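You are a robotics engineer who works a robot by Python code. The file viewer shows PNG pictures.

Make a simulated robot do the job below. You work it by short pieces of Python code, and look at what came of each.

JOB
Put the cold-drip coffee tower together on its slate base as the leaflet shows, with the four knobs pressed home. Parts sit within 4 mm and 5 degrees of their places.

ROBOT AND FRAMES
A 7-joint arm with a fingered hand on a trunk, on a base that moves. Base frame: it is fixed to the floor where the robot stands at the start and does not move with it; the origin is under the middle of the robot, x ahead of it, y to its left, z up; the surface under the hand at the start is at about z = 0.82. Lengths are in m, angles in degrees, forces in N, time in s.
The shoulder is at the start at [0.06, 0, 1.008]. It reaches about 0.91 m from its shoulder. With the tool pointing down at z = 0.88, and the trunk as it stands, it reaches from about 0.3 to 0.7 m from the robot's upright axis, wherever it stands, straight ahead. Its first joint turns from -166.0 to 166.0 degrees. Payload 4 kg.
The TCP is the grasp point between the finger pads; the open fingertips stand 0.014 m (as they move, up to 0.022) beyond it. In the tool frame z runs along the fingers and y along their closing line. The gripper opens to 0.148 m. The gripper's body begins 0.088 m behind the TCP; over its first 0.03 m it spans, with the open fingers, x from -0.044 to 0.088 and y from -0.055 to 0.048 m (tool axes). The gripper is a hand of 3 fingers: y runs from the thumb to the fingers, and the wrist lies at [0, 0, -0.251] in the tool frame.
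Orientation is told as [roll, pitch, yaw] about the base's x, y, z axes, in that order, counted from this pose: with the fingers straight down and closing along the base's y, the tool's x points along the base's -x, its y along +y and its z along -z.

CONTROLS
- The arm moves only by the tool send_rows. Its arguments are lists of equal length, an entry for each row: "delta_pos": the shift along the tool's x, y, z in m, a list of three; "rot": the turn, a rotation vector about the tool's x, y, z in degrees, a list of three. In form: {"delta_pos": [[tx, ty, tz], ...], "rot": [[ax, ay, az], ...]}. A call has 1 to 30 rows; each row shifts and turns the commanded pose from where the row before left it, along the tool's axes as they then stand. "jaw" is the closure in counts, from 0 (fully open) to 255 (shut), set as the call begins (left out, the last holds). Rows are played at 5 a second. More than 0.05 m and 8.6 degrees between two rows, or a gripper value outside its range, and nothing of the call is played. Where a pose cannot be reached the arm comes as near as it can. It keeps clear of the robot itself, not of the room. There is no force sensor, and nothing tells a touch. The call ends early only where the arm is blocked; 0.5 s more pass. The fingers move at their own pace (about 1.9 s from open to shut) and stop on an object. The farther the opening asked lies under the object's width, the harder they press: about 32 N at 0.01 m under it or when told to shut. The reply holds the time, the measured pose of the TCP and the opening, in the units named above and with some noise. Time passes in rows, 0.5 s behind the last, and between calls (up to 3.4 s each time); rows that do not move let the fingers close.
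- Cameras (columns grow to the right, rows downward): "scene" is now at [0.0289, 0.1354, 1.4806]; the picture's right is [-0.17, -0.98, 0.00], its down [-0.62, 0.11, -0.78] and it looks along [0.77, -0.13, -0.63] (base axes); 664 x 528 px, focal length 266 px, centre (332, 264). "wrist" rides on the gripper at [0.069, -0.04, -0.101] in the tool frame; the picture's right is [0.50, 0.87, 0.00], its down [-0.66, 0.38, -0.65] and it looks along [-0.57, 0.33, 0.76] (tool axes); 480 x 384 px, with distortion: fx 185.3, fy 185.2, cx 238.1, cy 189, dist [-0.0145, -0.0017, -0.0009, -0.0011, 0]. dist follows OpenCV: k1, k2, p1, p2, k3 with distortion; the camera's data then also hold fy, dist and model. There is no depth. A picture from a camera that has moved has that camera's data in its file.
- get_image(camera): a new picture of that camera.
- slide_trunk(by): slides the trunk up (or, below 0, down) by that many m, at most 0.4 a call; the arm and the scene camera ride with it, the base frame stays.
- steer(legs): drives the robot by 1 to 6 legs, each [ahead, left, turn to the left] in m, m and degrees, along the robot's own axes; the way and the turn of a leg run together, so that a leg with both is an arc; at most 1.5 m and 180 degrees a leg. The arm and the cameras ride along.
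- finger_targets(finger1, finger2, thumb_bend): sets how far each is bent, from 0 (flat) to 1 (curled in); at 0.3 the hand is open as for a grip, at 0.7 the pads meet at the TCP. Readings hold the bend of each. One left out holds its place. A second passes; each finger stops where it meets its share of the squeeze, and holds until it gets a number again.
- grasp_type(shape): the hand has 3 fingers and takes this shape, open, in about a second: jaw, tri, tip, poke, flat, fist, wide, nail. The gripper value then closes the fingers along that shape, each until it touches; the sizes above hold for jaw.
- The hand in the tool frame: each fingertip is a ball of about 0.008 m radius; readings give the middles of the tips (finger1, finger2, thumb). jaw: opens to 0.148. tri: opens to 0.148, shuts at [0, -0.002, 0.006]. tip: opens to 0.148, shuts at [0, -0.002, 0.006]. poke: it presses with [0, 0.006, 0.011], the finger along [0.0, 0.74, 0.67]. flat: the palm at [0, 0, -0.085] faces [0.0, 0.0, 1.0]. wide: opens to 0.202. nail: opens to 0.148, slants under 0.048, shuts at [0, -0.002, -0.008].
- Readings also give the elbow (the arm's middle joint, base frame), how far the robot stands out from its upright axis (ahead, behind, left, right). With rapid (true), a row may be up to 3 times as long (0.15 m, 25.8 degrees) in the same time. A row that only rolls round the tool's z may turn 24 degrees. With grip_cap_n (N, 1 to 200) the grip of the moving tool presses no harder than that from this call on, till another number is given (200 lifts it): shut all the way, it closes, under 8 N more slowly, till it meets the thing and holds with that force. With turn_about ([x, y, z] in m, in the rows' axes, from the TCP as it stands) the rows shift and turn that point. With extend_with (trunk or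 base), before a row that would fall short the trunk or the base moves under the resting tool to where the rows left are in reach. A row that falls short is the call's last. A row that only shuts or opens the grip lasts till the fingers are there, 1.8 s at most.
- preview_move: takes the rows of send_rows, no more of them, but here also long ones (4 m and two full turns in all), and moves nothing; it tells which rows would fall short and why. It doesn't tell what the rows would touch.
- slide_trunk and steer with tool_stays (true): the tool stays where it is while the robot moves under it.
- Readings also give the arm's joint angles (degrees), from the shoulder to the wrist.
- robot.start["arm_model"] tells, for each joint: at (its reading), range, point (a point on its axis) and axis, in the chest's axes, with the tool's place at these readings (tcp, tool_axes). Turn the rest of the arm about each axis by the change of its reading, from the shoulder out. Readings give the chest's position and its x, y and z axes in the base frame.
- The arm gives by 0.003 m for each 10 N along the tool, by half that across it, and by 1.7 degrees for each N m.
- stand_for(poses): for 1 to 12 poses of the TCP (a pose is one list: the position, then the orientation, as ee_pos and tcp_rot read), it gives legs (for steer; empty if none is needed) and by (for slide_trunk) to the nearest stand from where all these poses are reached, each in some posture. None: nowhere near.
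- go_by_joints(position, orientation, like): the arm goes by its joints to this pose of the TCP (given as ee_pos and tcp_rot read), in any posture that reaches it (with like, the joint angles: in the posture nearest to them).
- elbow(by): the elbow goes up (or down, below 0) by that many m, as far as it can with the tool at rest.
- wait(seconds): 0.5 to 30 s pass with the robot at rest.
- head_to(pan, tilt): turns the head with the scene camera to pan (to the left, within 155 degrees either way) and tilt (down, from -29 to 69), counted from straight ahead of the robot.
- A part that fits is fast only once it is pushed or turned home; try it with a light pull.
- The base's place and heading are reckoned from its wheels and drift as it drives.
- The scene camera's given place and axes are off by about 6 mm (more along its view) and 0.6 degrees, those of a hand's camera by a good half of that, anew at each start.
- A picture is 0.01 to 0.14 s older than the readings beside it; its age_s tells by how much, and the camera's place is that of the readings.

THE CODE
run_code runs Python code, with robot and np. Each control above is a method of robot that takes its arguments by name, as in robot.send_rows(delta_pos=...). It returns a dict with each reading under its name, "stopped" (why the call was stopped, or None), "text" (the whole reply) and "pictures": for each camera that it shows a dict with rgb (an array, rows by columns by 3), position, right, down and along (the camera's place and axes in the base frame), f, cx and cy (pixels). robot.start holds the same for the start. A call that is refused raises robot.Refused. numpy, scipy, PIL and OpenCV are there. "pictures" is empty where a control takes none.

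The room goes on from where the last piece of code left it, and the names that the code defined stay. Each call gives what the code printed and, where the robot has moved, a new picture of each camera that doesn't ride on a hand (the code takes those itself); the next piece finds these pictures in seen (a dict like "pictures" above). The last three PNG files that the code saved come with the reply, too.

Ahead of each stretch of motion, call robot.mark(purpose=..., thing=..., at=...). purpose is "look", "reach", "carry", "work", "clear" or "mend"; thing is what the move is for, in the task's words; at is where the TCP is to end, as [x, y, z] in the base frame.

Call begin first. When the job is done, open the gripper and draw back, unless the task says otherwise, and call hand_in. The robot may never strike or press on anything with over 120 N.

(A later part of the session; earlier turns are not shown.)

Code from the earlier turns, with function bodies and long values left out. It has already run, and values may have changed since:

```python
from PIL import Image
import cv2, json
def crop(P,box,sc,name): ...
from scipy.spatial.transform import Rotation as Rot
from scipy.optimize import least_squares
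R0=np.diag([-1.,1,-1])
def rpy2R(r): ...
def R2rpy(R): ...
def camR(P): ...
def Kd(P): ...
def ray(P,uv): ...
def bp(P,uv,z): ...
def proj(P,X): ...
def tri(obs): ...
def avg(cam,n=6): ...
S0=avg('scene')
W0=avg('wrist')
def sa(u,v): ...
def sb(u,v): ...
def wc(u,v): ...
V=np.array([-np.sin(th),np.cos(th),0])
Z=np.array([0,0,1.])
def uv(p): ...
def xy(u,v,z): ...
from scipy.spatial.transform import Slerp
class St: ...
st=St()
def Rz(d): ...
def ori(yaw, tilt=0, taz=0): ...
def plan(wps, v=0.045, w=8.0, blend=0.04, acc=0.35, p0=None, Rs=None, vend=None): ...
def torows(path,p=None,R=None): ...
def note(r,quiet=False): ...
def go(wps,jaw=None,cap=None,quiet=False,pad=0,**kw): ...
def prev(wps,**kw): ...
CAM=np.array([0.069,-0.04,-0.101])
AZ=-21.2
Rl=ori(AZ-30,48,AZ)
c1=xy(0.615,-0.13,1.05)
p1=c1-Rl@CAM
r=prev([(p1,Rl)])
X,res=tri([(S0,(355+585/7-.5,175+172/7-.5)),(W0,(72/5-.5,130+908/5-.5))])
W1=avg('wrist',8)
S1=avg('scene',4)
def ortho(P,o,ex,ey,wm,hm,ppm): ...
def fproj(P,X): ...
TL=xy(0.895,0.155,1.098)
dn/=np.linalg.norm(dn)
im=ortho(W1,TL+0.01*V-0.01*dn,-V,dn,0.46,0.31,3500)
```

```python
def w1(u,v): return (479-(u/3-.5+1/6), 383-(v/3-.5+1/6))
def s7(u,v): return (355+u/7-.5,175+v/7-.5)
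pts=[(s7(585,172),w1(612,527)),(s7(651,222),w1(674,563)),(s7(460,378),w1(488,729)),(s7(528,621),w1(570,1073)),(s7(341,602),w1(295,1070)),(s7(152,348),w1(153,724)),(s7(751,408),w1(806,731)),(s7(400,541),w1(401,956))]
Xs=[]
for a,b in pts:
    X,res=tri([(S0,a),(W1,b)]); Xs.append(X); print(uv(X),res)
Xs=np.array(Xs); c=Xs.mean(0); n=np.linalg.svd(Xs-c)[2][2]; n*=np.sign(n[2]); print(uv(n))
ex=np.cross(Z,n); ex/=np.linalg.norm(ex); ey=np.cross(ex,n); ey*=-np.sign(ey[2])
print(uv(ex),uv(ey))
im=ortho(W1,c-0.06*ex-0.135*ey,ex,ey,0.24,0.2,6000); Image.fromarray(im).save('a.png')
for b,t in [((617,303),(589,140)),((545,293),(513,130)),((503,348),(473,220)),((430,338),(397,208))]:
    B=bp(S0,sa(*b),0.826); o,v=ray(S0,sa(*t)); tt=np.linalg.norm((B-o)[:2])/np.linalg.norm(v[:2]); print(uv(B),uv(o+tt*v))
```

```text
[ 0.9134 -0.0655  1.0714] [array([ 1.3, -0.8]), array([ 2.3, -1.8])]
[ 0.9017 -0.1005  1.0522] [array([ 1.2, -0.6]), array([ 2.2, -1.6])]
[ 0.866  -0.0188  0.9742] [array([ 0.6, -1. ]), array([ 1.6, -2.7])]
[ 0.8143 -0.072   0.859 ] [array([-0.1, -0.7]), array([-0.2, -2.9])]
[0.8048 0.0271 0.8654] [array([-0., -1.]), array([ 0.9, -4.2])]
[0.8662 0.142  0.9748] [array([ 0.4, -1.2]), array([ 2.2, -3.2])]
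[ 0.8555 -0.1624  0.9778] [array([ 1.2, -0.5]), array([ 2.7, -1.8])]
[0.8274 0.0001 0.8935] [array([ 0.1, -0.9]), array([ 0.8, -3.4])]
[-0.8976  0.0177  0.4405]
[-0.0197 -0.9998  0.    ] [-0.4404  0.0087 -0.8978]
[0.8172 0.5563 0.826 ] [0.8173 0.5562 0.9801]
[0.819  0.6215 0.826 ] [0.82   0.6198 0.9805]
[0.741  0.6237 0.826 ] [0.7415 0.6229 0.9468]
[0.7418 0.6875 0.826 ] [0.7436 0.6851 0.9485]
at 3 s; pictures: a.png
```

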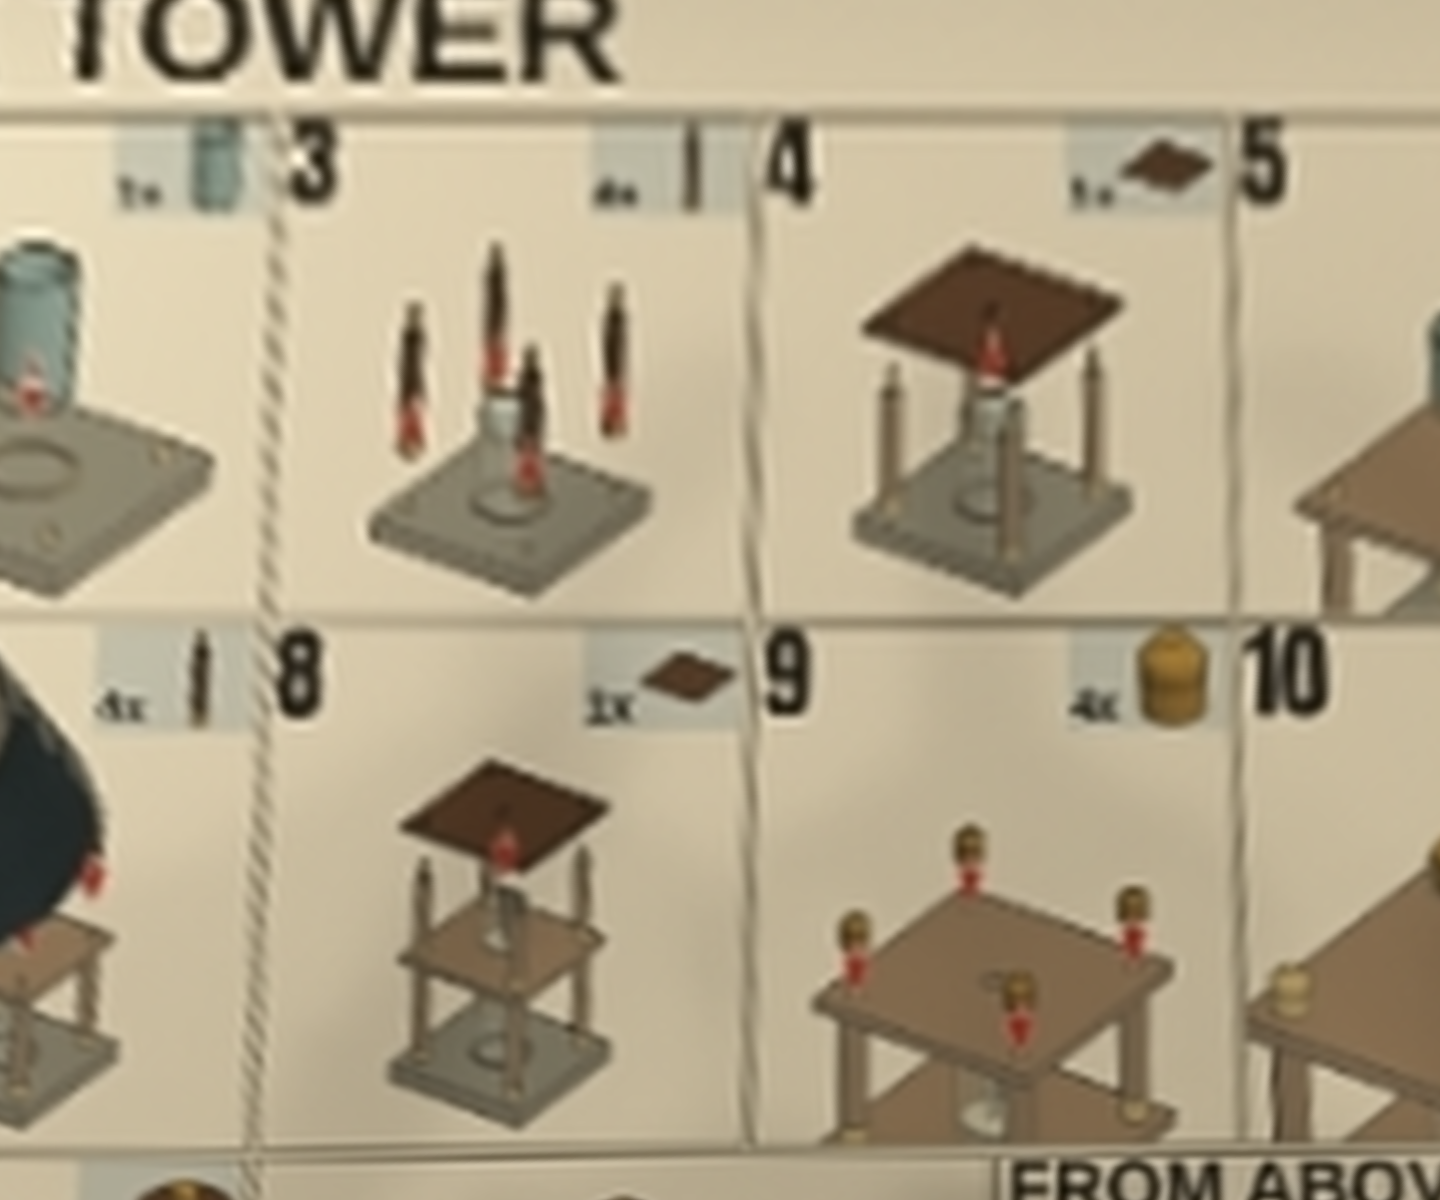

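```python
print(st.r['stands out'],st.r['elbow'])
for z in (0.2,0.35,0.5,0.65,0.8):
    q=np.array([bp(S0,p,z)[:2] for p in [(298,526),(303,495),(318,466),(345,445),(378,438),(410,445)]]); print(z,q.round(3).tolist(),np.linalg.norm(q,axis=1))
crop(W0,(220,0,480,260),4,'a.png'); crop(S1,(130,380,450,528),4,'b.png')
```

```text
[0.713, 0.285, 0.324, 0.46] [0.2462, -0.0994, 1.2747]
0.2 [[0.193, 0.226], [0.272, 0.201], [0.35, 0.135], [0.401, 0.015], [0.402, -0.128], [0.354, -0.252]] [0.297  0.3385 0.3748 0.4015 0.422  0.4346]
0.35 [[0.174, 0.215], [0.244, 0.194], [0.312, 0.135], [0.358, 0.029], [0.358, -0.097], [0.316, -0.206]] [0.2766 0.3112 0.34   0.3588 0.3713 0.3776]
0.5 [[0.155, 0.205], [0.215, 0.186], [0.274, 0.135], [0.314, 0.043], [0.315, -0.066], [0.278, -0.161]] [0.2564 0.2843 0.306  0.3169 0.3216 0.3213]
0.65 [[0.135, 0.194], [0.187, 0.178], [0.237, 0.135], [0.27, 0.057], [0.271, -0.036], [0.24, -0.116]] [0.2366 0.258  0.2728 0.2764 0.2732 0.2664]
0.8 [[0.116, 0.183], [0.158, 0.17], [0.199, 0.135], [0.227, 0.071], [0.227, -0.005], [0.202, -0.07]] [0.2171 0.2325 0.2409 0.2377 0.2273 0.2137]
at 3 s; pictures: a.png, b.png
```

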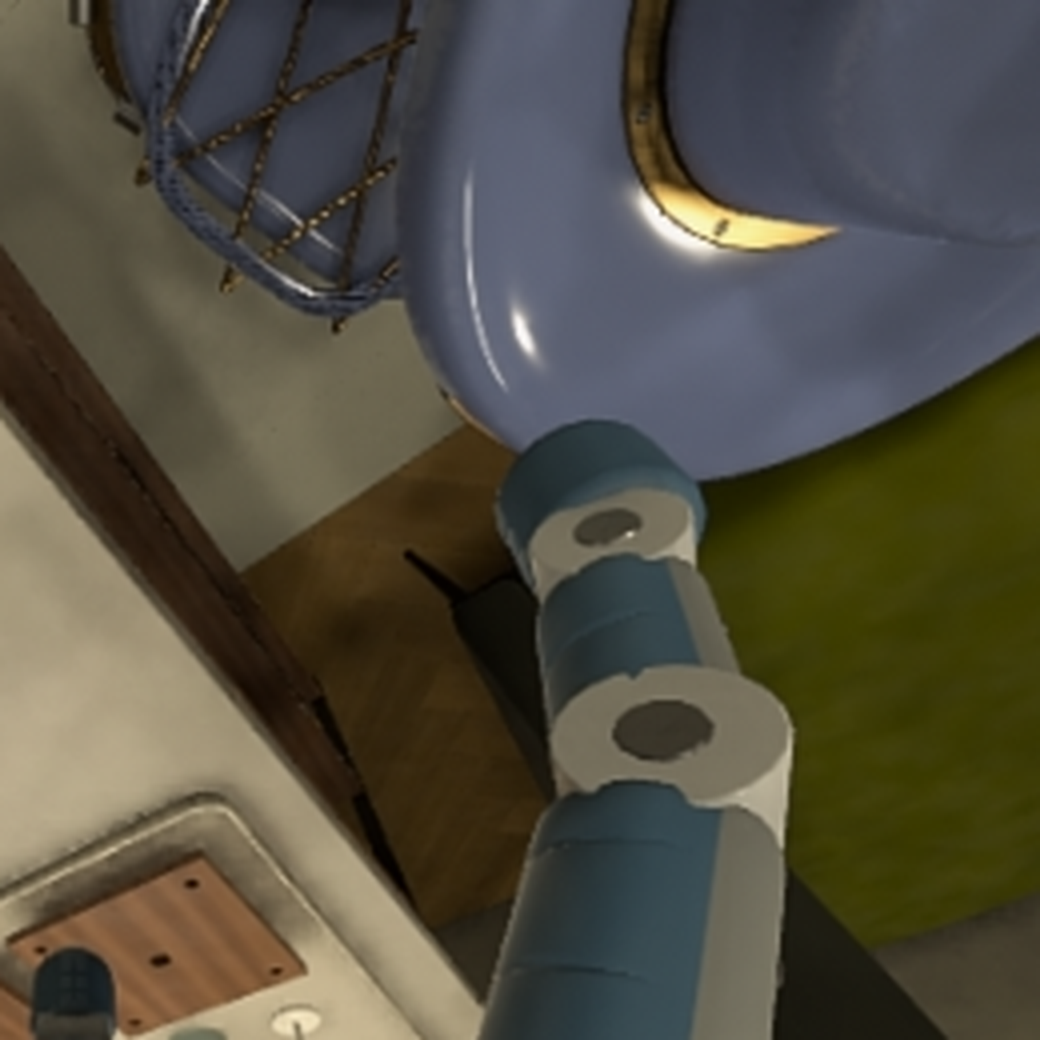

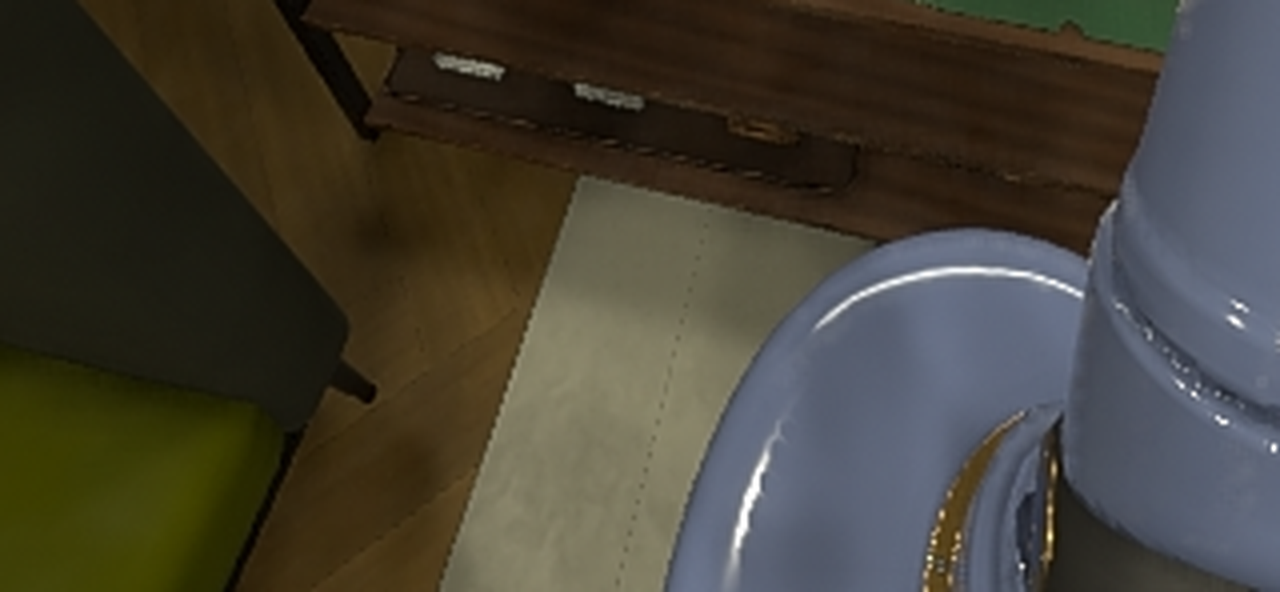

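```python
pp=[(72,20),(90,40),(128,125),(142,180),(226,292),(338,330),(400,298),(440,395),(500,445)]
for z in (0.05,0.15,0.3,0.45,0.6):
    print(z,[bp(W0,(220+u/4,v/4),z)[:2].round(3).tolist() for u,v in pp])
pp=[(415,0),(397,200),(405,310),(440,385),(520,445),(710,482),(900,415)]
for z in (0.7,0.8,0.85):
    print('dome',z,[bp(W0,(220+u/4,v/4),z)[:2].round(3).tolist() for u,v in pp])
print('sofa leg',[uv(x) for x in [tri([(S1,(130+370/4-.5,380+397/4-.5)),(W0,(220+409/4-.5,553/4-.5))])[0], tri([(S1,(130+335/4-.5,380+370/4-.5)),(W0,(220+452/4-.5,597/4-.5))])[0]]])
# lower shelf edges
for z in (0.05,0.1,0.15): print(z,uv(bp(S1,(130+580/4,380+178/4),z)),uv(bp(S1,(130+870/4,380+240/4),z)),uv(bp(W0,(220+245/4,570/4),z)))
for z in (0.3,0.35,0.4,0.45): print('cushion',z,uv(bp(S1,(130+255/4,380+405/4),z)),uv(bp(S1,(130+150/4,380+590/4),z)),uv(bp(S1,(130+0/4,380+345/4),z)))
for z in (0.1,0.15,0.2): print('cushion low',z,uv(bp(S1,(130+290/4,380+440/4),z)),uv(bp(S1,(130+222/4,380+590/4),z)))
```

```text
0.05 [[0.159, -0.252], [0.163, -0.227], [0.204, -0.15], [0.239, -0.107], [0.282, 0.054], [0.241, 0.214], [0.17, 0.259], [0.228, 0.399], [0.232, 0.532]]
0.15 [[0.165, -0.248], [0.169, -0.225], [0.207, -0.155], [0.239, -0.116], [0.278, 0.031], [0.24, 0.177], [0.176, 0.218], [0.229, 0.346], [0.232, 0.467]]
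0.3 [[0.175, -0.243], [0.179, -0.223], [0.211, -0.163], [0.238, -0.129], [0.272, -0.003], [0.239, 0.121], [0.184, 0.157], [0.23, 0.266], [0.232, 0.37]]
0.45 [[0.185, -0.237], [0.188, -0.22], [0.215, -0.171], [0.237, -0.143], [0.266, -0.038], [0.238, 0.066], [0.193, 0.095], [0.23, 0.186], [0.233, 0.272]]
0.6 [[0.195, -0.231], [0.197, -0.218], [0.219, -0.178], [0.237, -0.156], [0.259, -0.072], [0.238, 0.01], [0.201, 0.034], [0.231, 0.106], [0.233, 0.175]]
dome 0.7 [[0.114, -0.092], [0.174, -0.042], [0.21, -0.0], [0.228, 0.049], [0.227, 0.121], [0.177, 0.253], [0.087, 0.318]]
dome 0.8 [[0.138, -0.115], [0.187, -0.076], [0.215, -0.043], [0.229, -0.004], [0.228, 0.054], [0.188, 0.159], [0.117, 0.211]]
dome 0.85 [[0.151, -0.127], [0.193, -0.093], [0.217, -0.064], [0.23, -0.03], [0.229, 0.021], [0.194, 0.112], [0.132, 0.157]]
sofa leg [array([0.1961, 0.6726, 0.0203]), array([0.1851, 0.6516, 0.206 ])]
0.05 [0.4333 0.512  0.05  ] [0.4367 0.1532 0.05  ] [0.4282 0.5187 0.05  ]
0.1 [0.4174 0.4989 0.1   ] [0.4207 0.1526 0.1   ] [0.4223 0.4912 0.1   ]
0.15 [0.4015 0.4858 0.15  ] [0.4047 0.152  0.15  ] [0.4164 0.4637 0.15  ]
cushion 0.3 [0.1259 0.6615 0.3   ] [0.0049 0.6745 0.3   ] [0.1197 0.9149 0.3   ]
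cushion 0.35 [0.1196 0.6393 0.35  ] [0.0038 0.6517 0.35  ] [0.1137 0.8819 0.35  ]
cushion 0.4 [0.1134 0.617  0.4   ] [0.0026 0.6289 0.4   ] [0.1077 0.8489 0.4   ]
cushion 0.45 [0.1071 0.5948 0.45  ] [0.0015 0.6062 0.45  ] [0.1017 0.816  0.45  ]
cushion low 0.1 [0.1326 0.6993 0.1   ] [0.0225 0.7    0.1   ]
cushion low 0.15 [0.127  0.6789 0.15  ] [0.0209 0.6796 0.15  ]
cushion low 0.2 [0.1214 0.6586 0.2   ] [0.0192 0.6592 0.2   ]
at 3 s; pictures: none, as the robot has not moved
```

```python
# from here on work in table axes (u ahead, v left); C maps the odometry frame to it
st.Rc=Rz(21.2); st.tc=np.zeros(3); st.p=st.Rc@st.p; st.R=st.Rc@st.R; st.stand=0
def toW(P):
    Q=dict(P); Q['position']=st.Rc@np.array(P['position'])+st.tc
    for k in('right','down','along'): Q[k]=st.Rc@np.array(P[k])
    return Q
def toB(p): return (st.Rc.T@(np.array(p,float)-st.tc)).round(4).tolist()
def mark(purpose,thing,p): robot.mark(purpose=purpose,thing=thing,at=toB(p))
def note(r,quiet=False):
    st.r=r; st.mp=st.Rc@np.array(r['ee_pos'])+st.tc; st.mR=st.Rc@rpy2R(r['tcp_rot'])
    e=st.mp-st.p; er=Rot.from_matrix(st.mR@st.R.T).as_rotvec(degrees=True)
    st.log.append({k:v for k,v in r.items() if k not in('pictures','text')})
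    if not quiet or r['stopped']: print('t',r['time_s'],'tcp',st.mp,'err mm',np.round(e*1e3,1),'deg',np.round(er,2),'w',r['width'],'J',r['joint angles'],'chest z',r['chest position'][2],'STOP' if r['stopped'] else '',r['stopped'] or '')
def chest(r=None):
    r=r or st.r; return st.Rc@np.array(r['chest position'])+st.tc, st.Rc@np.array(r['chest axes']).T
def ride(fn,**kw):
    c0,A0=chest(); r=fn(**kw); c1,A1=chest(r); D=A1@A0.T
    st.p=c1+D@(st.p-c0); st.R=D@st.R; note(r); 
    if r['stopped']: print(r['text'])
    return r
def drive(u,v,h):
    c,A=chest(); h0=np.degrees(np.arctan2(A[1,0],A[0,0])); d=A.T@(np.array([u,v,c[2]])-c); dh=h-h0
    r=ride(robot.steer,legs=[[float(d[0]),float(d[1]),float(dh)]]); st.stand+=1
    c,A=chest(); print('chest',c,'heading',np.degrees(np.arctan2(A[1,0],A[0,0])),r['stands out']); return r
PICS={}
def snap(name,cam='wrist',n=6):
    P=toW(avg(cam,n)); P.update(stand=st.stand,cam=cam,tcp=st.mp.copy(),tR=st.mR.copy(),cp=st.p.copy(),cR=st.R.copy(),tips=np.array(st.r['fingertips']),Rc=st.Rc.copy(),tc=st.tc.copy(),r=st.log[-1]); PICS[name]=P; return P
S0w,W0w,S1w,W1w=[toW(P) for P in (S0,W0,S1,W1)]
note(st.r)
mark('reach','carafe',[0.618,0.487,0.9])
r=ride(robot.slide_trunk,by=0.14)
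go([(Rz(21.2)@np.array([0.435,-0.15,1.07]),ori(-120+21.2))])
print(st.r['stands out'],st.r['chest axes'])
```

```text
t 2.9 tcp [ 0.7409 -0.1295  1.0423] err mm [-2.5  0.3  0.6] deg [0.02 0.19 0.1 ] w 0.1478 J [24.4, 32.2, -20.8, 77.7, 47.0, 32.2, -108.4] chest z 1.008  
t 5.2 tcp [ 0.7423 -0.1283  1.1809] err mm [-1.3  0.6  0.2] deg [-0.04  0.11 -0.  ] w 0.1478 J [23.5, 32.3, -22.2, 77.6, 48.1, 32.6, -108.8] chest z 1.1471  
t 8.2 tcp [0.4573 0.0186 1.0701] err mm [-2.5  1.2  0.1] deg [ 0.08 -0.11  0.1 ] w 0.1478 J [-28.2, 22.2, -60.6, 110.5, 22.4, 60.0, -12.0] chest z 1.1486  
[0.515, 0.285, 0.324, 0.261] [[1.0, 0.0, 0.0], [0.0, 1.0, 0.0], [0.0, 0.0, 1.0]]
at 8 s; pictures: scene
```

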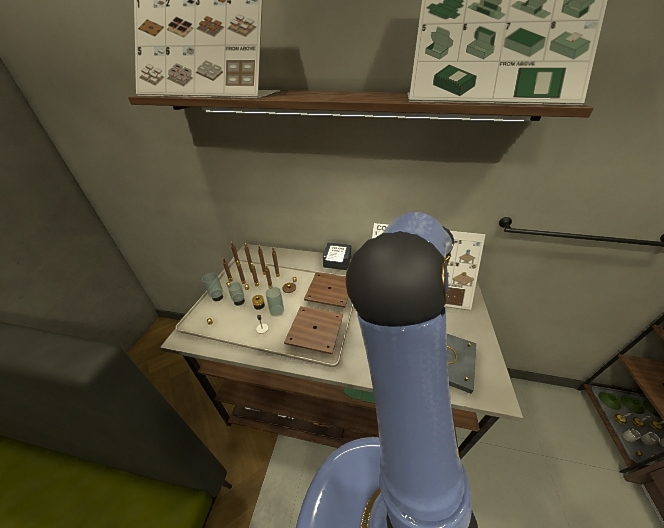

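```python
S2=snap('S2','scene',4); W2=snap('W2')
print('shelf L',tri([(S0w,(105,40)),(S2,(128.5,98))]),'R',tri([(S0w,(634,31)),(S2,(592,108))]))
def drive(u,v,h):
    c,A=chest(); h0=np.degrees(np.arctan2(A[1,0],A[0,0])); d=A.T@(np.array([u,v,c[2]])-c); dh=h-h0
    d=Rz(-dh/2)@d/np.sinc(np.radians(dh/2)/np.pi)
    r=ride(robot.steer,legs=[[float(d[0]),float(d[1]),float(dh)]]); st.stand+=1
    c,A=chest(); print('chest',c,'heading',np.degrees(np.arctan2(A[1,0],A[0,0])),r['stands out'],r['robot x, y, heading']); return r
drive(0.11,0.17,0)
W3=snap('W3'); S3=snap('S3','scene',4)
crop(W2,(0,0,480,384),2,'a.png');crop(W3,(0,0,480,384),3,'b.png')
```

```text
shelf L (array([0.8191, 0.9605, 1.5025]), [array([-0.1, -0. ]), array([ 0.1, -0. ])]) R (array([ 0.8252, -0.3387,  1.5114]), [array([-0.4,  0. ]), array([0.3, 0. ])])
t 10.1 tcp [0.5439 0.0338 1.0704] err mm [-2.8  2.6  1.1] deg [-0.12 -0.06  0.04] w 0.1478 J [-28.2, 22.3, -60.5, 110.4, 22.4, 60.1, -12.1] chest z 1.148  
chest [0.1085 0.172  1.148 ] heading 1.2555658226386002 [0.516, 0.318, 0.327, 0.303] [0.1639, 0.1228, -19.9]
at 10 s; pictures: scene, a.png, b.png
```

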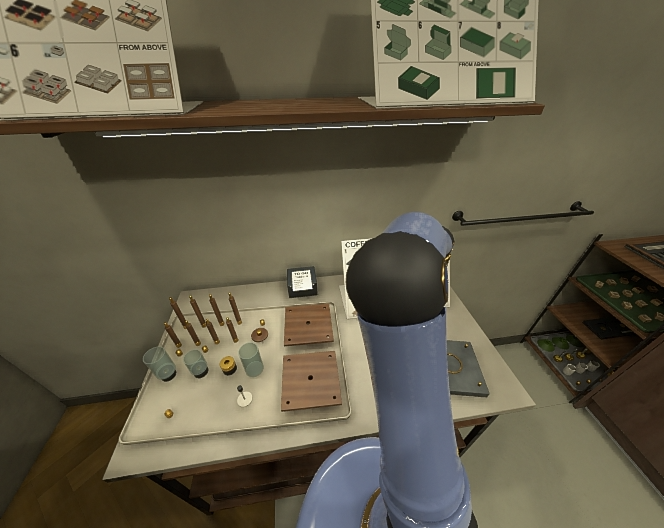

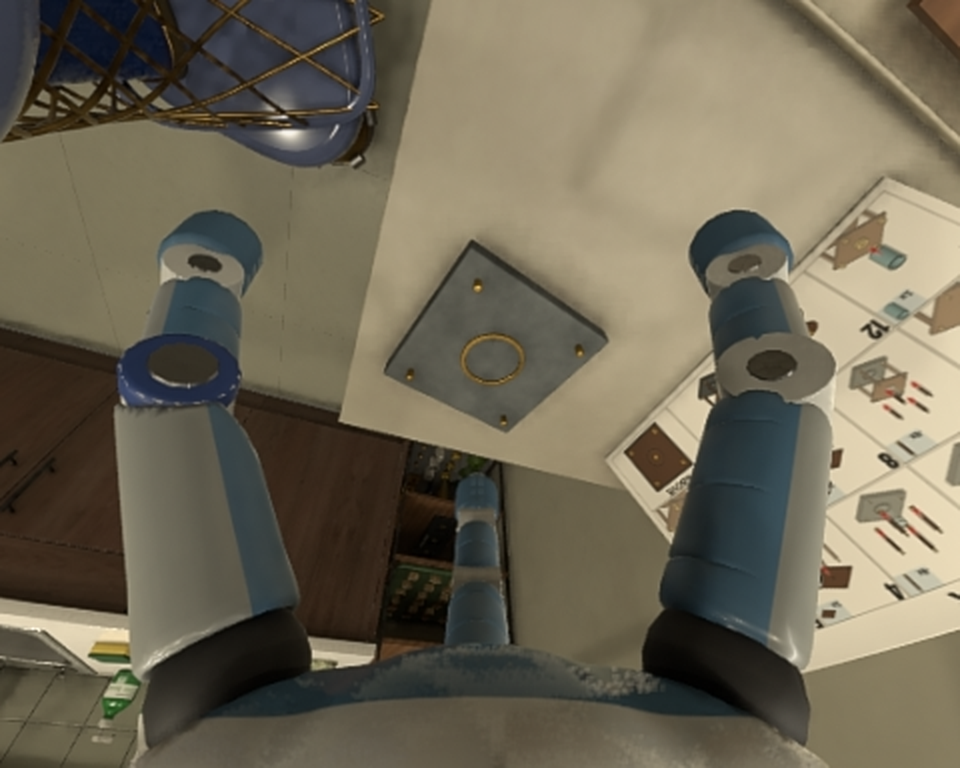

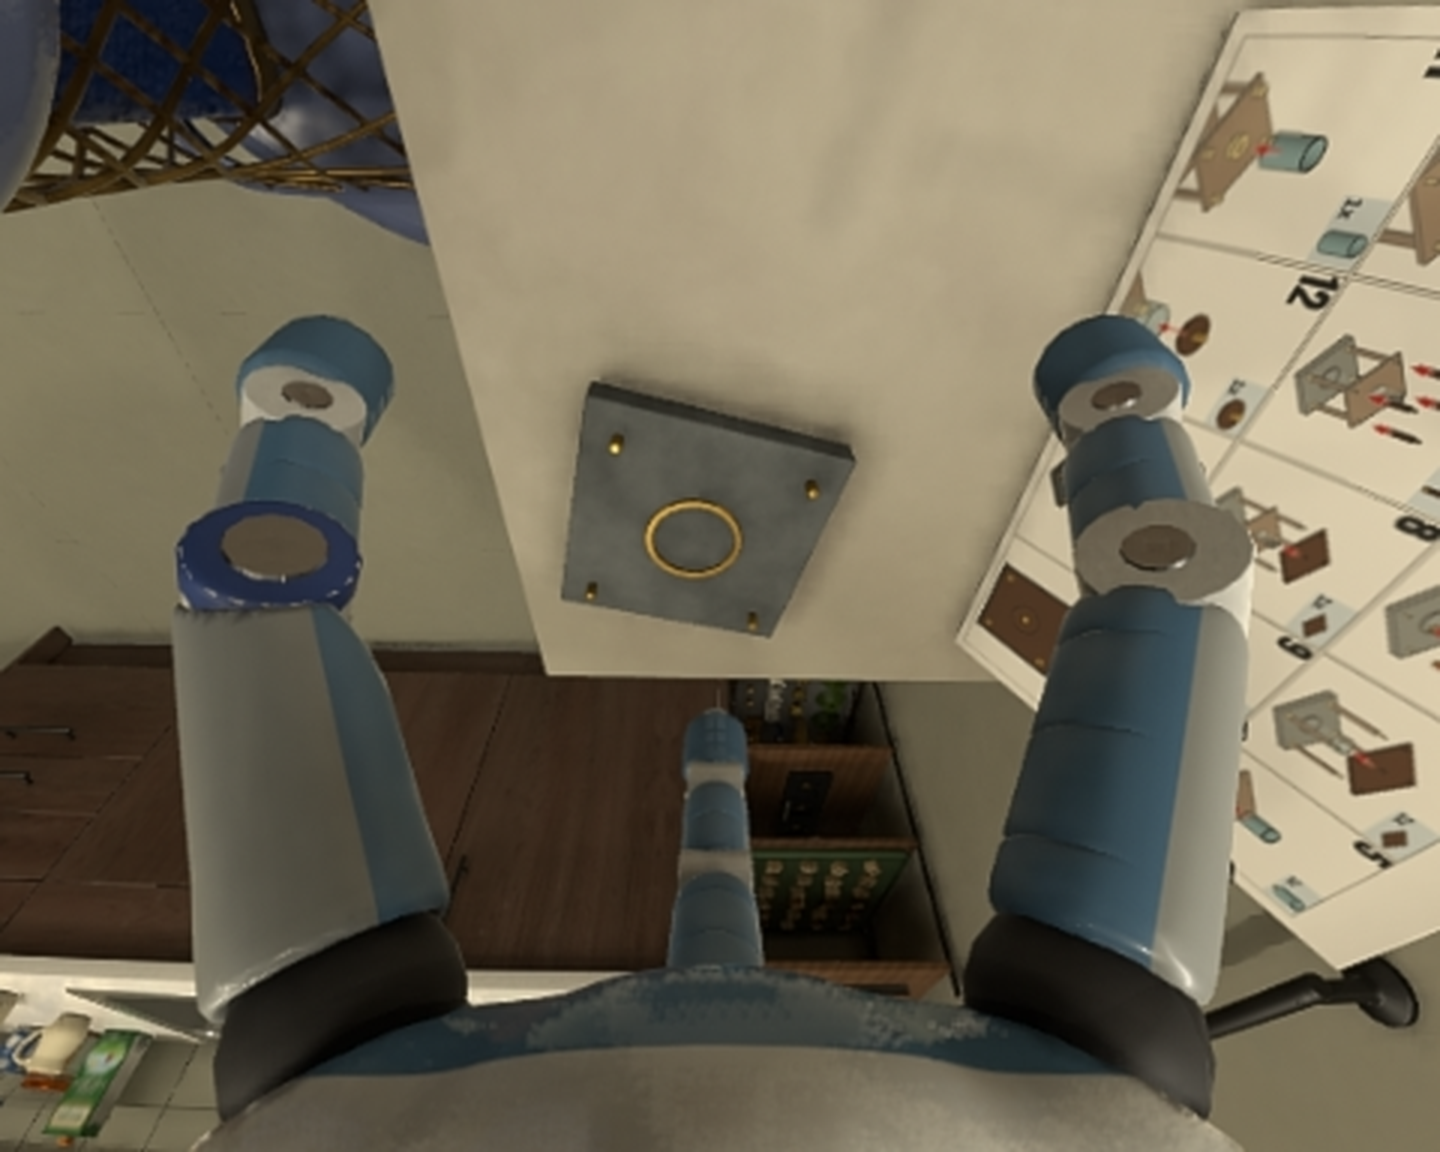

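```python
mark('reach','carafe',[0.618,0.487,0.9])
go([([0.56,0.29,1.07],ori(-30))])
W4=snap('W4'); S4=snap('S4','scene',4)
crop(W4,(0,0,480,384),3,'a.png'); crop(S3,(115,280,365,450),6,'b.png')
```

```text
t 13.1 tcp [0.5563 0.2931 1.0713] err mm [-3.7  3.1  1.3] deg [ 0.07 -0.27  0.  ] w 0.1478 J [-47.0, 16.4, -36.5, 109.3, 11.4, 57.7, -53.3] chest z 1.1491
at 13 s; pictures: scene, a.png, b.png
```

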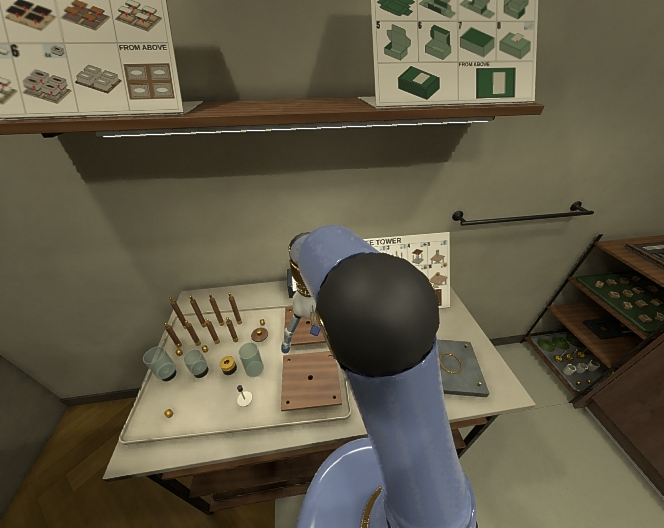

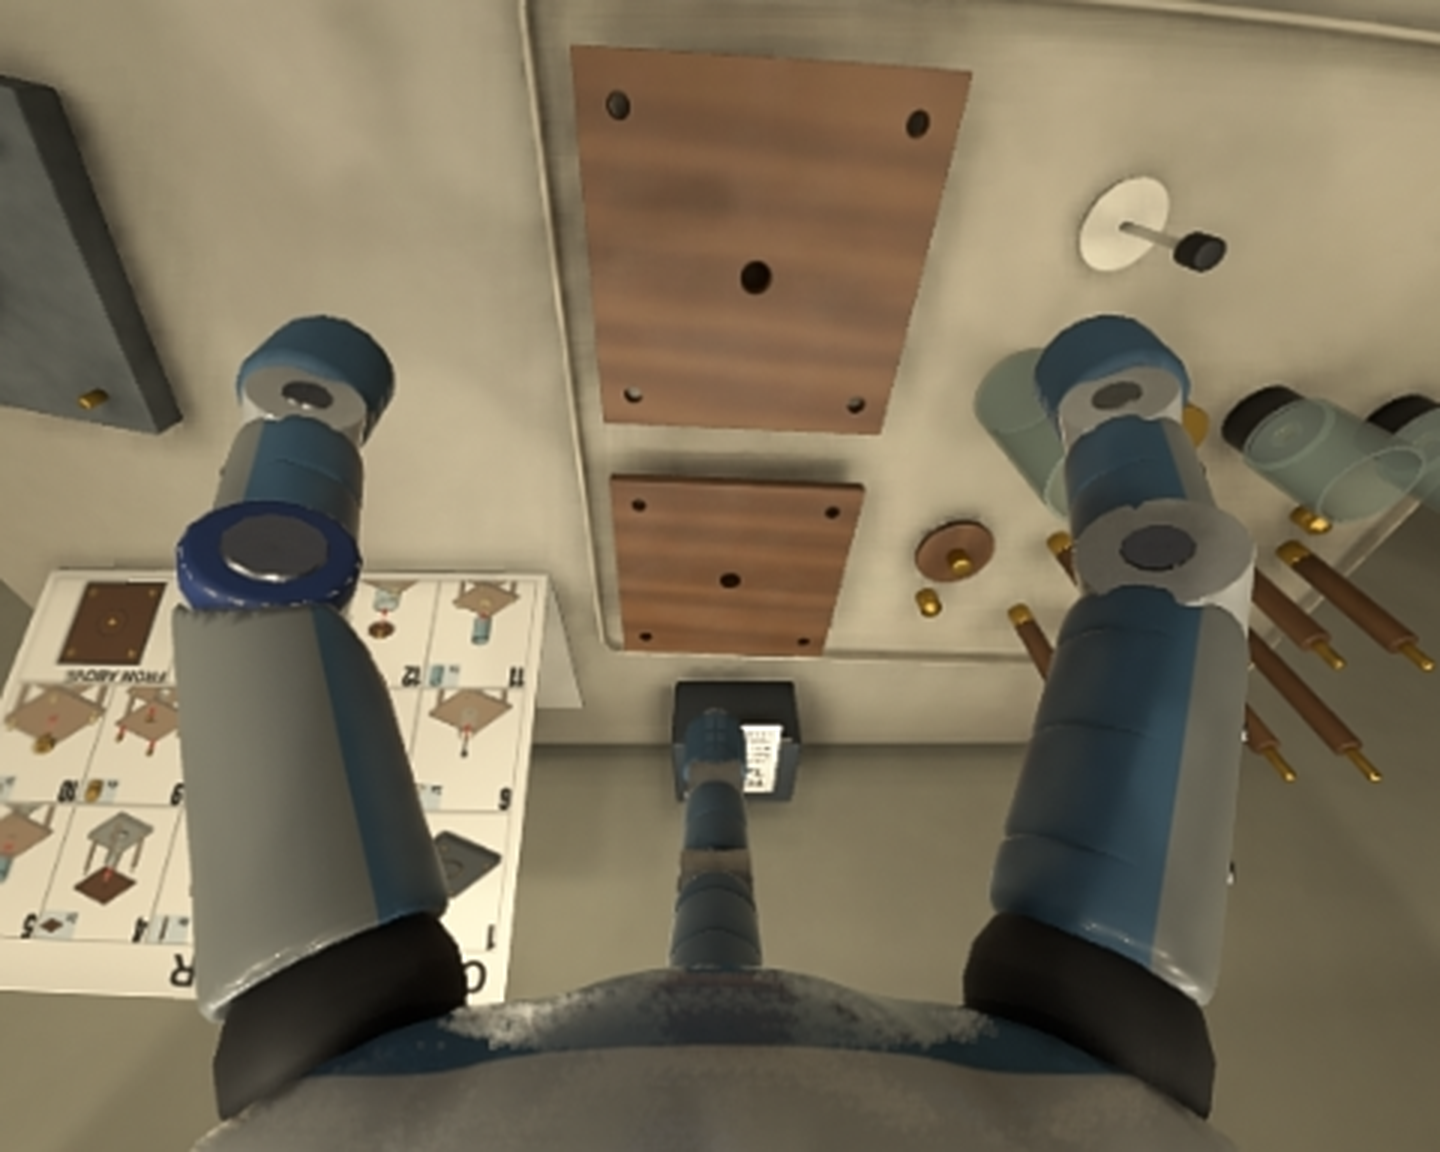

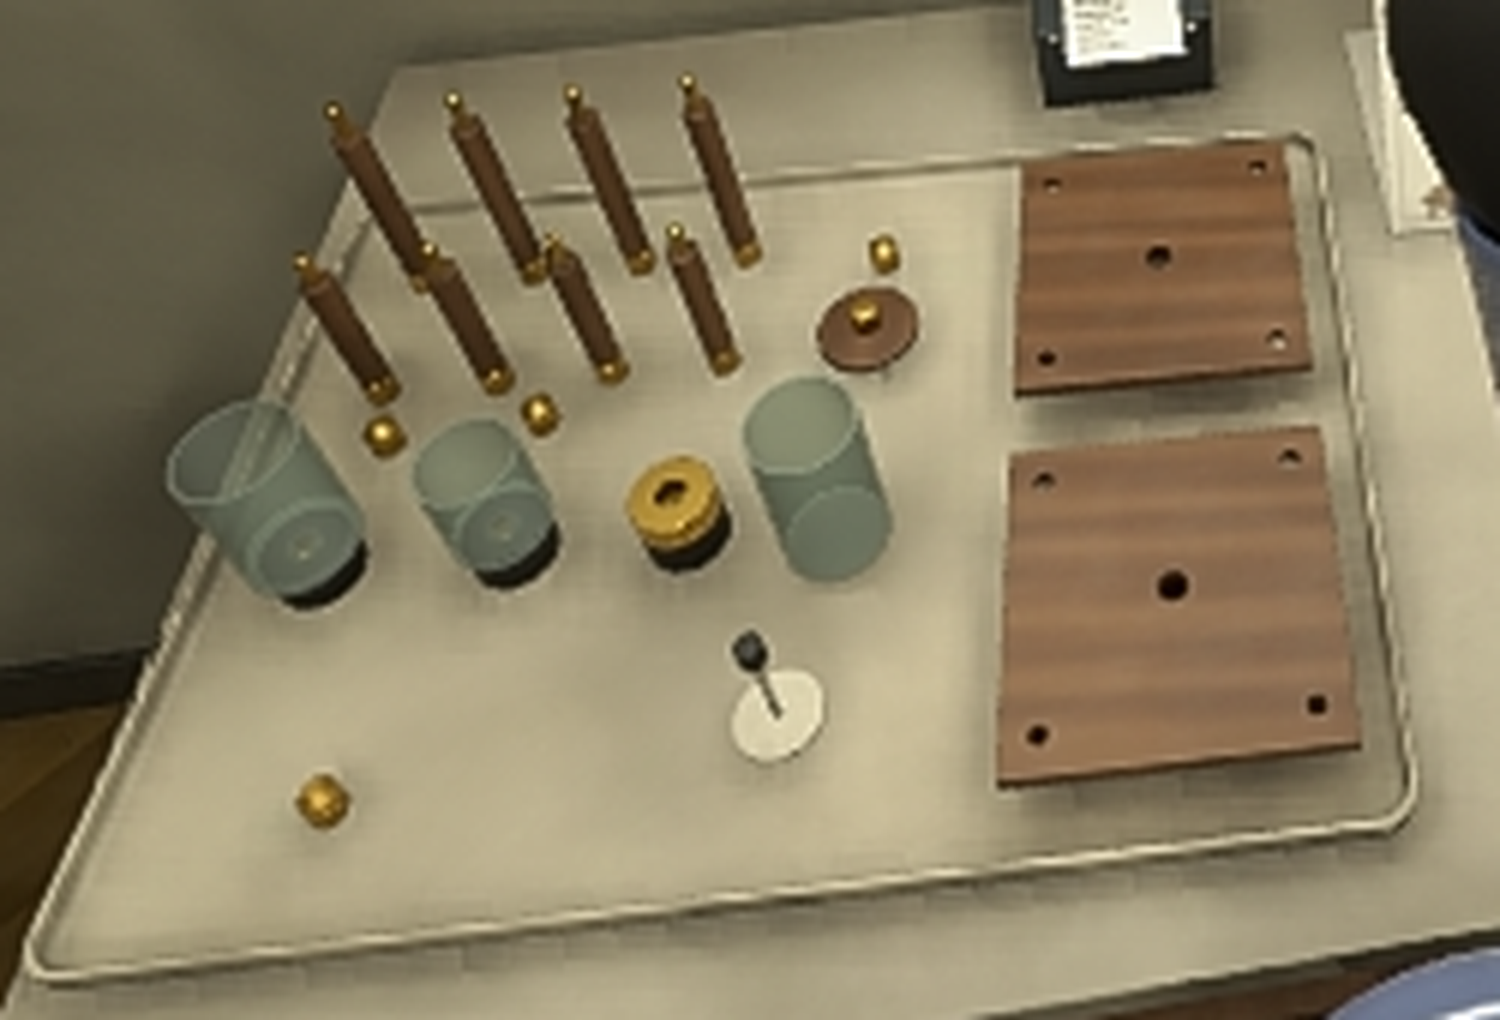

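```python
def sync(): st.p=st.mp.copy(); st.R=st.mR.copy()
st.p=st.p+np.array([-0.0035,0.003,0.001])
def s3(u,v): return (115+u/6-.5,280+v/6-.5)
print(bp(S3,s3(838,532),0.826))
go([([0.615,0.487,1.01],ori(10))],jaw=60)
W5=snap('W5'); S5=snap('S5','scene',4); print(st.r['fingertips'],st.r['bend'])
crop(W5,(0,0,480,384),3,'a.png')
```

```text
[0.6198 0.4867 0.826 ]
t 15.5 tcp [0.6134 0.4871 1.0105] err mm [-1.6  0.1  0.5] deg [ 0.1   0.02 -0.1 ] w 0.1127 J [-46.4, 41.5, -20.2, 78.5, 15.0, 62.6, -74.8] chest z 1.1483  
[[0.056, 0.0326, 0.0063], [-0.0567, 0.0328, 0.0062], [0.0004, -0.0643, 0.0054]] [0.39, 0.39, 0.4]
at 16 s; pictures: scene, a.png
```

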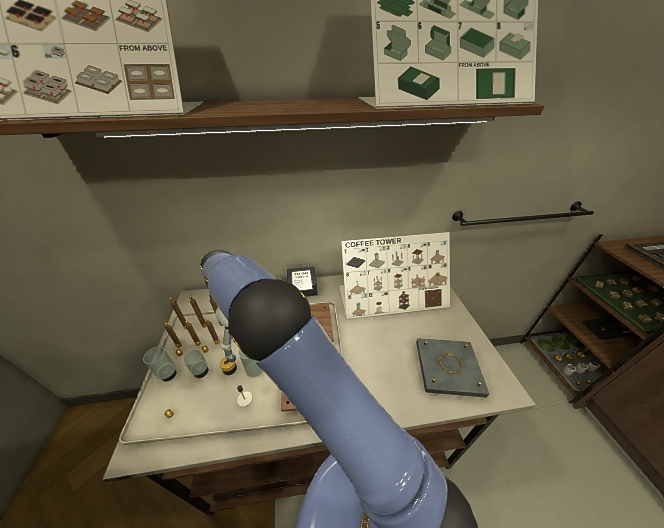

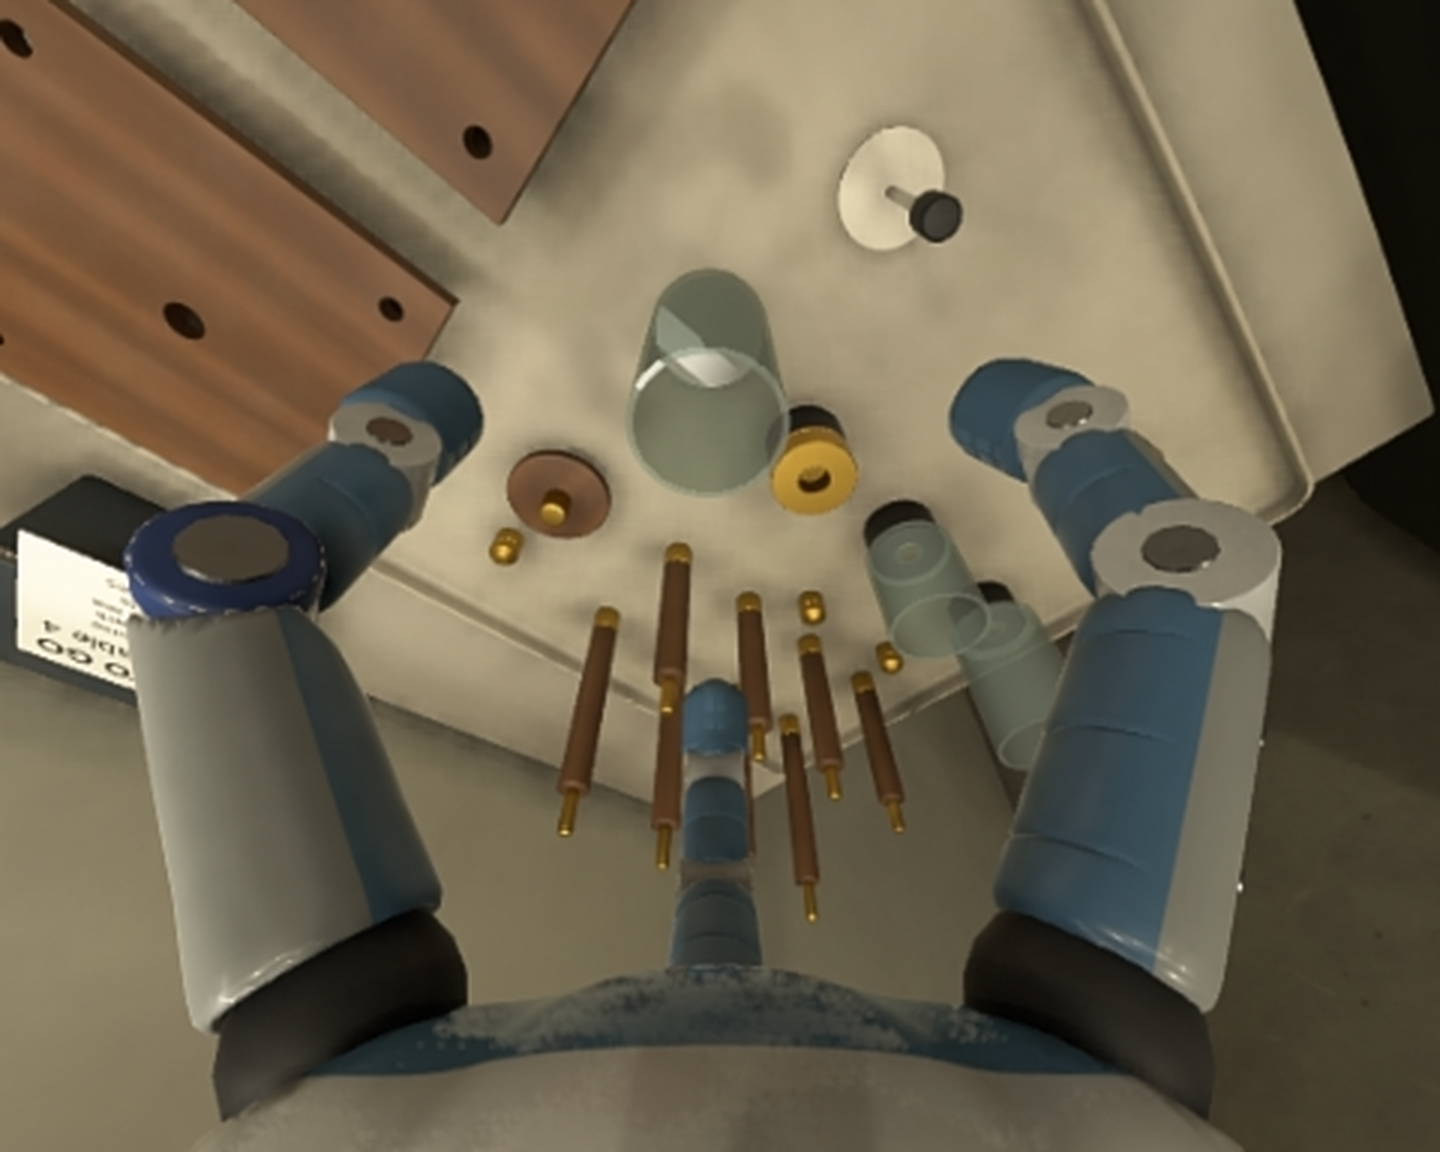

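```python
from scipy.ndimage import map_coordinates, gaussian_filter1d
for nm,P,c,sd in(('S0',S0w,'scene',0),('W0',W0w,'wrist',0),('W1',W1w,'wrist',0)): P.update(stand=sd,cam=c); PICS[nm]=P
G={}   # all model parameters
for c in('wrist','scene'):
    for k in 'tx ty tz rx ry rz cx cy'.split(): G[c+'_'+k]=0.0
def camof(P,g,name=None):
    c=P['cam'];R=P.get('_R'); 
    if R is None: R=P['_R']=camR(P)
    o=P['position']+R@np.array([g[c+'_tx'],g[c+'_ty'],g[c+'_tz']]); R=R@Rot.from_rotvec([g[c+'_rx'],g[c+'_ry'],g[c+'_rz']]).as_matrix()
    if name and name+'_tx' in g:
        D=Rot.from_rotvec([g[name+'_rx'],g[name+'_ry'],g[name+'_rz']]).as_matrix(); piv=P.get('tcp',o) if c=='wrist' else o
        o=piv+D@(o-piv)+np.array([g[name+'_tx'],g[name+'_ty'],g[name+'_tz']]); R=D@R
    s='st%d'%P['stand']
    if s+'_x' in g:
        a=g[s+'_a'];D=np.array([[np.cos(a),-np.sin(a),0],[np.sin(a),np.cos(a),0],[0,0,1]]); piv=np.array([0.11,0.25,0])
        o=piv+D@(o-piv)+np.array([g[s+'_x'],g[s+'_y'],0]); R=D@R
    return (o,R,P['f'],P.get('fy',P['f']),P['cx']+g[c+'_cx'],P['cy']+g[c+'_cy'],np.array(P.get('dist',np.zeros(5))))
def pj(cm,X):
    o,R,fx,fy,cx,cy,d=cm; c=(np.atleast_2d(X)-o)@R; z=np.maximum(c[:,2],1e-3)
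    x=c[:,0]/z;y=c[:,1]/z;r2=np.minimum(x*x+y*y,4);k=1+d[0]*r2+d[1]*r2*r2
    return np.c_[fx*(x*k+2*d[2]*x*y+d[3]*(r2+2*x*x))+cx,fy*(y*k+d[2]*(r2+2*y*y)+2*d[3]*x*y)+cy]
def cray(cm,q):
    o,R,fx,fy,cx,cy,d=cm; n=cv2.undistortPoints(np.array([[q]],float),np.array([[fx,0,cx],[0,fy,cy],[0,0,1]]),d)[0,0]
    v=R@np.r_[n,1]; return o,v/np.linalg.norm(v)
def CM(n): return camof(PICS[n],G,n)
def cbp(n,q,z): o,v=cray(CM(n),q); return o+v*(z-o[2])/v[2]
def ctri(obs):
    A=np.zeros((3,3));b=np.zeros(3)
    for n,q in obs:
        o,v=cray(CM(n),q);M=np.eye(3)-np.outer(v,v);A+=M;b+=M@o
    X=np.linalg.solve(A,b); return X,[np.round(pj(CM(n),X)[0]-q,1).tolist() for n,q in obs]
def sc(u,v,k=3,o=(0,0)): return (o[0]+(u+.5)/k-.5,o[1]+(v+.5)/k-.5)
def loc(g,n,x,y,z=None):
    a=g[n+'_a']; return np.array([g[n+'_x']+np.cos(a)*x-np.sin(a)*y,g[n+'_y']+np.sin(a)*x+np.cos(a)*y,g[n+'_z'] if z is None else z])
def solve(resf,free,prior={},loss='soft_l1',fs=1.0,verbose=True):
    x0=np.array([G[k] for k in free]); pk=[(i,)+tuple(prior[k]) for i,k in enumerate(free) if k in prior]
    def f(x):
        g=dict(G); g.update(zip(free,x)); r=resf(g); r=np.sign(r)*np.sqrt(2*fs*fs*(np.sqrt(1+(r/fs)**2)-1)) if loss else r
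        return np.r_[r,[(x[i]-m)/s for i,m,s in pk]]
    s=least_squares(lambda d:f(x0+d*1e-3),np.zeros(len(x0)),method='lm' if len(f(x0))>=len(x0) else 'trf',max_nfev=40*len(x0))
    G.update(zip(free,x0+s.x*1e-3))
    try: sd=np.sqrt(np.diag(np.linalg.inv(s.jac.T@s.jac)))*1e-3
    except Exception: sd=np.zeros(len(x0))
    return dict(zip(free,sd))
G.update(sl_x=.538,sl_y=-.132,sl_z=.84,sl_a=-0.2,sl_h=.09,pin=.065,b1_x=.547,b1_y=.313,b1_z=.86,b1_a=0,b2_x=.752,b2_y=.303,b2_z=.86,b2_a=0,bh=.083,st0_x=0,st0_y=0,st0_a=0,tb_x=.386,tb_y=-.31,tb_z=.82,tb_a=0,tb_w=1.14)
CN=dict(NL=(-1,1),NR=(-1,-1),FR=(1,-1),FL=(1,1),C=(0,0))
cor=lambda o,c,h:(lambda g:loc(g,o,CN[c][0]*g[h],CN[c][1]*g[h]))
obs=[]
def ad(v,o,h,k,org=(0,0),**kw):
    for c,q in kw.items(): obs.append((v,cor(o,c,h),np.array(sc(*q,k,org))))
ad('W3','sl','sl_h',3,NL=(589,397),FL=(854,461),FR=(772,637),NR=(562,599))
ad('W2','sl','sl_h',2,NL=(471,246),FL=(607,340),FR=(507,432),NR=(385,372))
ad('W0','sl','sl_h',2,NL=(390,290),FL=(267,349),FR=(114,203),NR=(263,92))
ad('W4','sl','sl_h',3,FL=(160,433))
ad('W4','b1','bh',3,NR=(571,45),NL=(972,71),FL=(881,434),FR=(604,421));ad('W4','b1','pin',3,NR=(618,105),NL=(917,123),FL=(856,404),FR=(633,394),C=(756,277))
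ad('W4','b2','bh',3,NR=(611,478),NL=(864,488),FL=(822,655),FR=(626,650));ad('W4','b2','pin',3,NR=(639,505),NL=(832,512),FL=(804,641),FR=(646,636),C=(730,580))
ad('W5','b1','bh',3,FL=(499,224));ad('W5','b1','pin',3,FL=(478,142));ad('W5','b2','bh',3,NL=(455,304));ad('W5','b2','pin',3,NL=(391,309),C=(184,320))
o3=(115,280)
ad('S3','b1','bh',6,o3,NL=(997,778),NR=(1360,742),FR=(1320,428),FL=(1010,455));ad('S3','b1','pin',6,o3,NL=(1038,736),NR=(1317,705),FR=(1290,458),FL=(1044,481),C=(1172,585))
ad('S3','b2','bh',6,o3,NL=(1015,392),NR=(1311,364),FR=(1281,143),FL=(1022,163));ad('S3','b2','pin',6,o3,NL=(1046,358),NR=(1276,338),FR=(1257,166),FL=(1052,184),C=(1157,257))
o0=(150,190)
ad('S0','b1','pin',5,o0,NL=(682,607),NR=(886,647),FR=(937,498),FL=(752,467),C=(815,550));ad('S0','b2','pin',5,o0,NL=(787,397),NR=(961,425),FR=(997,320),FL=(837,296),C=(896,357))
ad('W0','b1','pin',2,C=(520,480));ad('W0','b2','pin',2,C=(419,520))
obs+= [('W3',lambda g:loc(g,'tb',0,0),np.array(sc(548,675))),('W2',lambda g:loc(g,'tb',0,0),np.array(sc(340,423,2))),('W5',lambda g:loc(g,'tb',0,g['tb_w']),np.array(sc(1433,410))),('S5',lambda g:loc(g,'tb',0,0),np.array([535.5,406.5])),('S5',lambda g:loc(g,'tb',0,g['tb_w']),np.array([103,480.5]))]
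def rp(g):
    cms={v:camof(PICS[v],g,v) for v in set(o[0] for o in obs)}
    return np.concatenate([(pj(cms[v],f(g))[0]-q)/0.5 for v,f,q in obs])
PR={}
for c,t,r in(('wrist',.003,.005),('scene',.005,.008)):
    for k in 'xyz': PR[c+'_t'+k]=(0,t);PR[c+'_r'+k]=(0,r)
    PR[c+'_cx']=(-.25,.4);PR[c+'_cy']=(-.25,.4)
free=list(G); sd=solve(rp,free,PR)
for k in free: print(k,round(G[k],4),round(sd[k],4),end=' | ')
r=rp(G)*.5; print('\nrms',r.std(),np.abs(r).max())
```

```text
wrist_tx 0.0006 0.001 | wrist_ty -0.0044 0.002 | wrist_tz 0.0002 0.0021 | wrist_rx 0.0017 0.0027 | wrist_ry -0.0025 0.0021 | wrist_rz 0.0028 0.0022 | wrist_cx -0.2097 0.3446 | wrist_cy -0.053 0.3696 | scene_tx -0.0021 0.003 | scene_ty -0.0059 0.0034 | scene_tz -0.006 0.0025 | scene_rx -0.0013 0.0036 | scene_ry -0.0003 0.003 | scene_rz 0.0012 0.0028 | scene_cx -0.3125 0.3816 | scene_cy -0.2104 0.3905 | sl_x 0.5318 0.0009 | sl_y -0.1351 0.0008 | sl_z 0.8406 0.003 | sl_a -0.2376 0.0036 | sl_h 0.0893 0.0003 | pin 0.0656 0.0002 | b1_x 0.5468 0.0006 | b1_y 0.3145 0.0005 | b1_z 0.8572 0.0029 | b1_a -0.0493 0.0026 | b2_x 0.755 0.0011 | b2_y 0.3043 0.0007 | b2_z 0.8575 0.003 | b2_a -0.0467 0.0037 | bh 0.0841 0.0003 | st0_x -0.0026 0.0009 | st0_y -0.0018 0.0013 | st0_a 0.0007 0.0021 | tb_x 0.3827 0.0016 | tb_y -0.3335 0.0029 | tb_z 0.8146 0.0035 | tb_a -0.0042 0.002 | tb_w 1.1708 0.0048 | 
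rms 0.3681613877538523 2.418855216525685
at 16 s; pictures: none, as the robot has not moved
```

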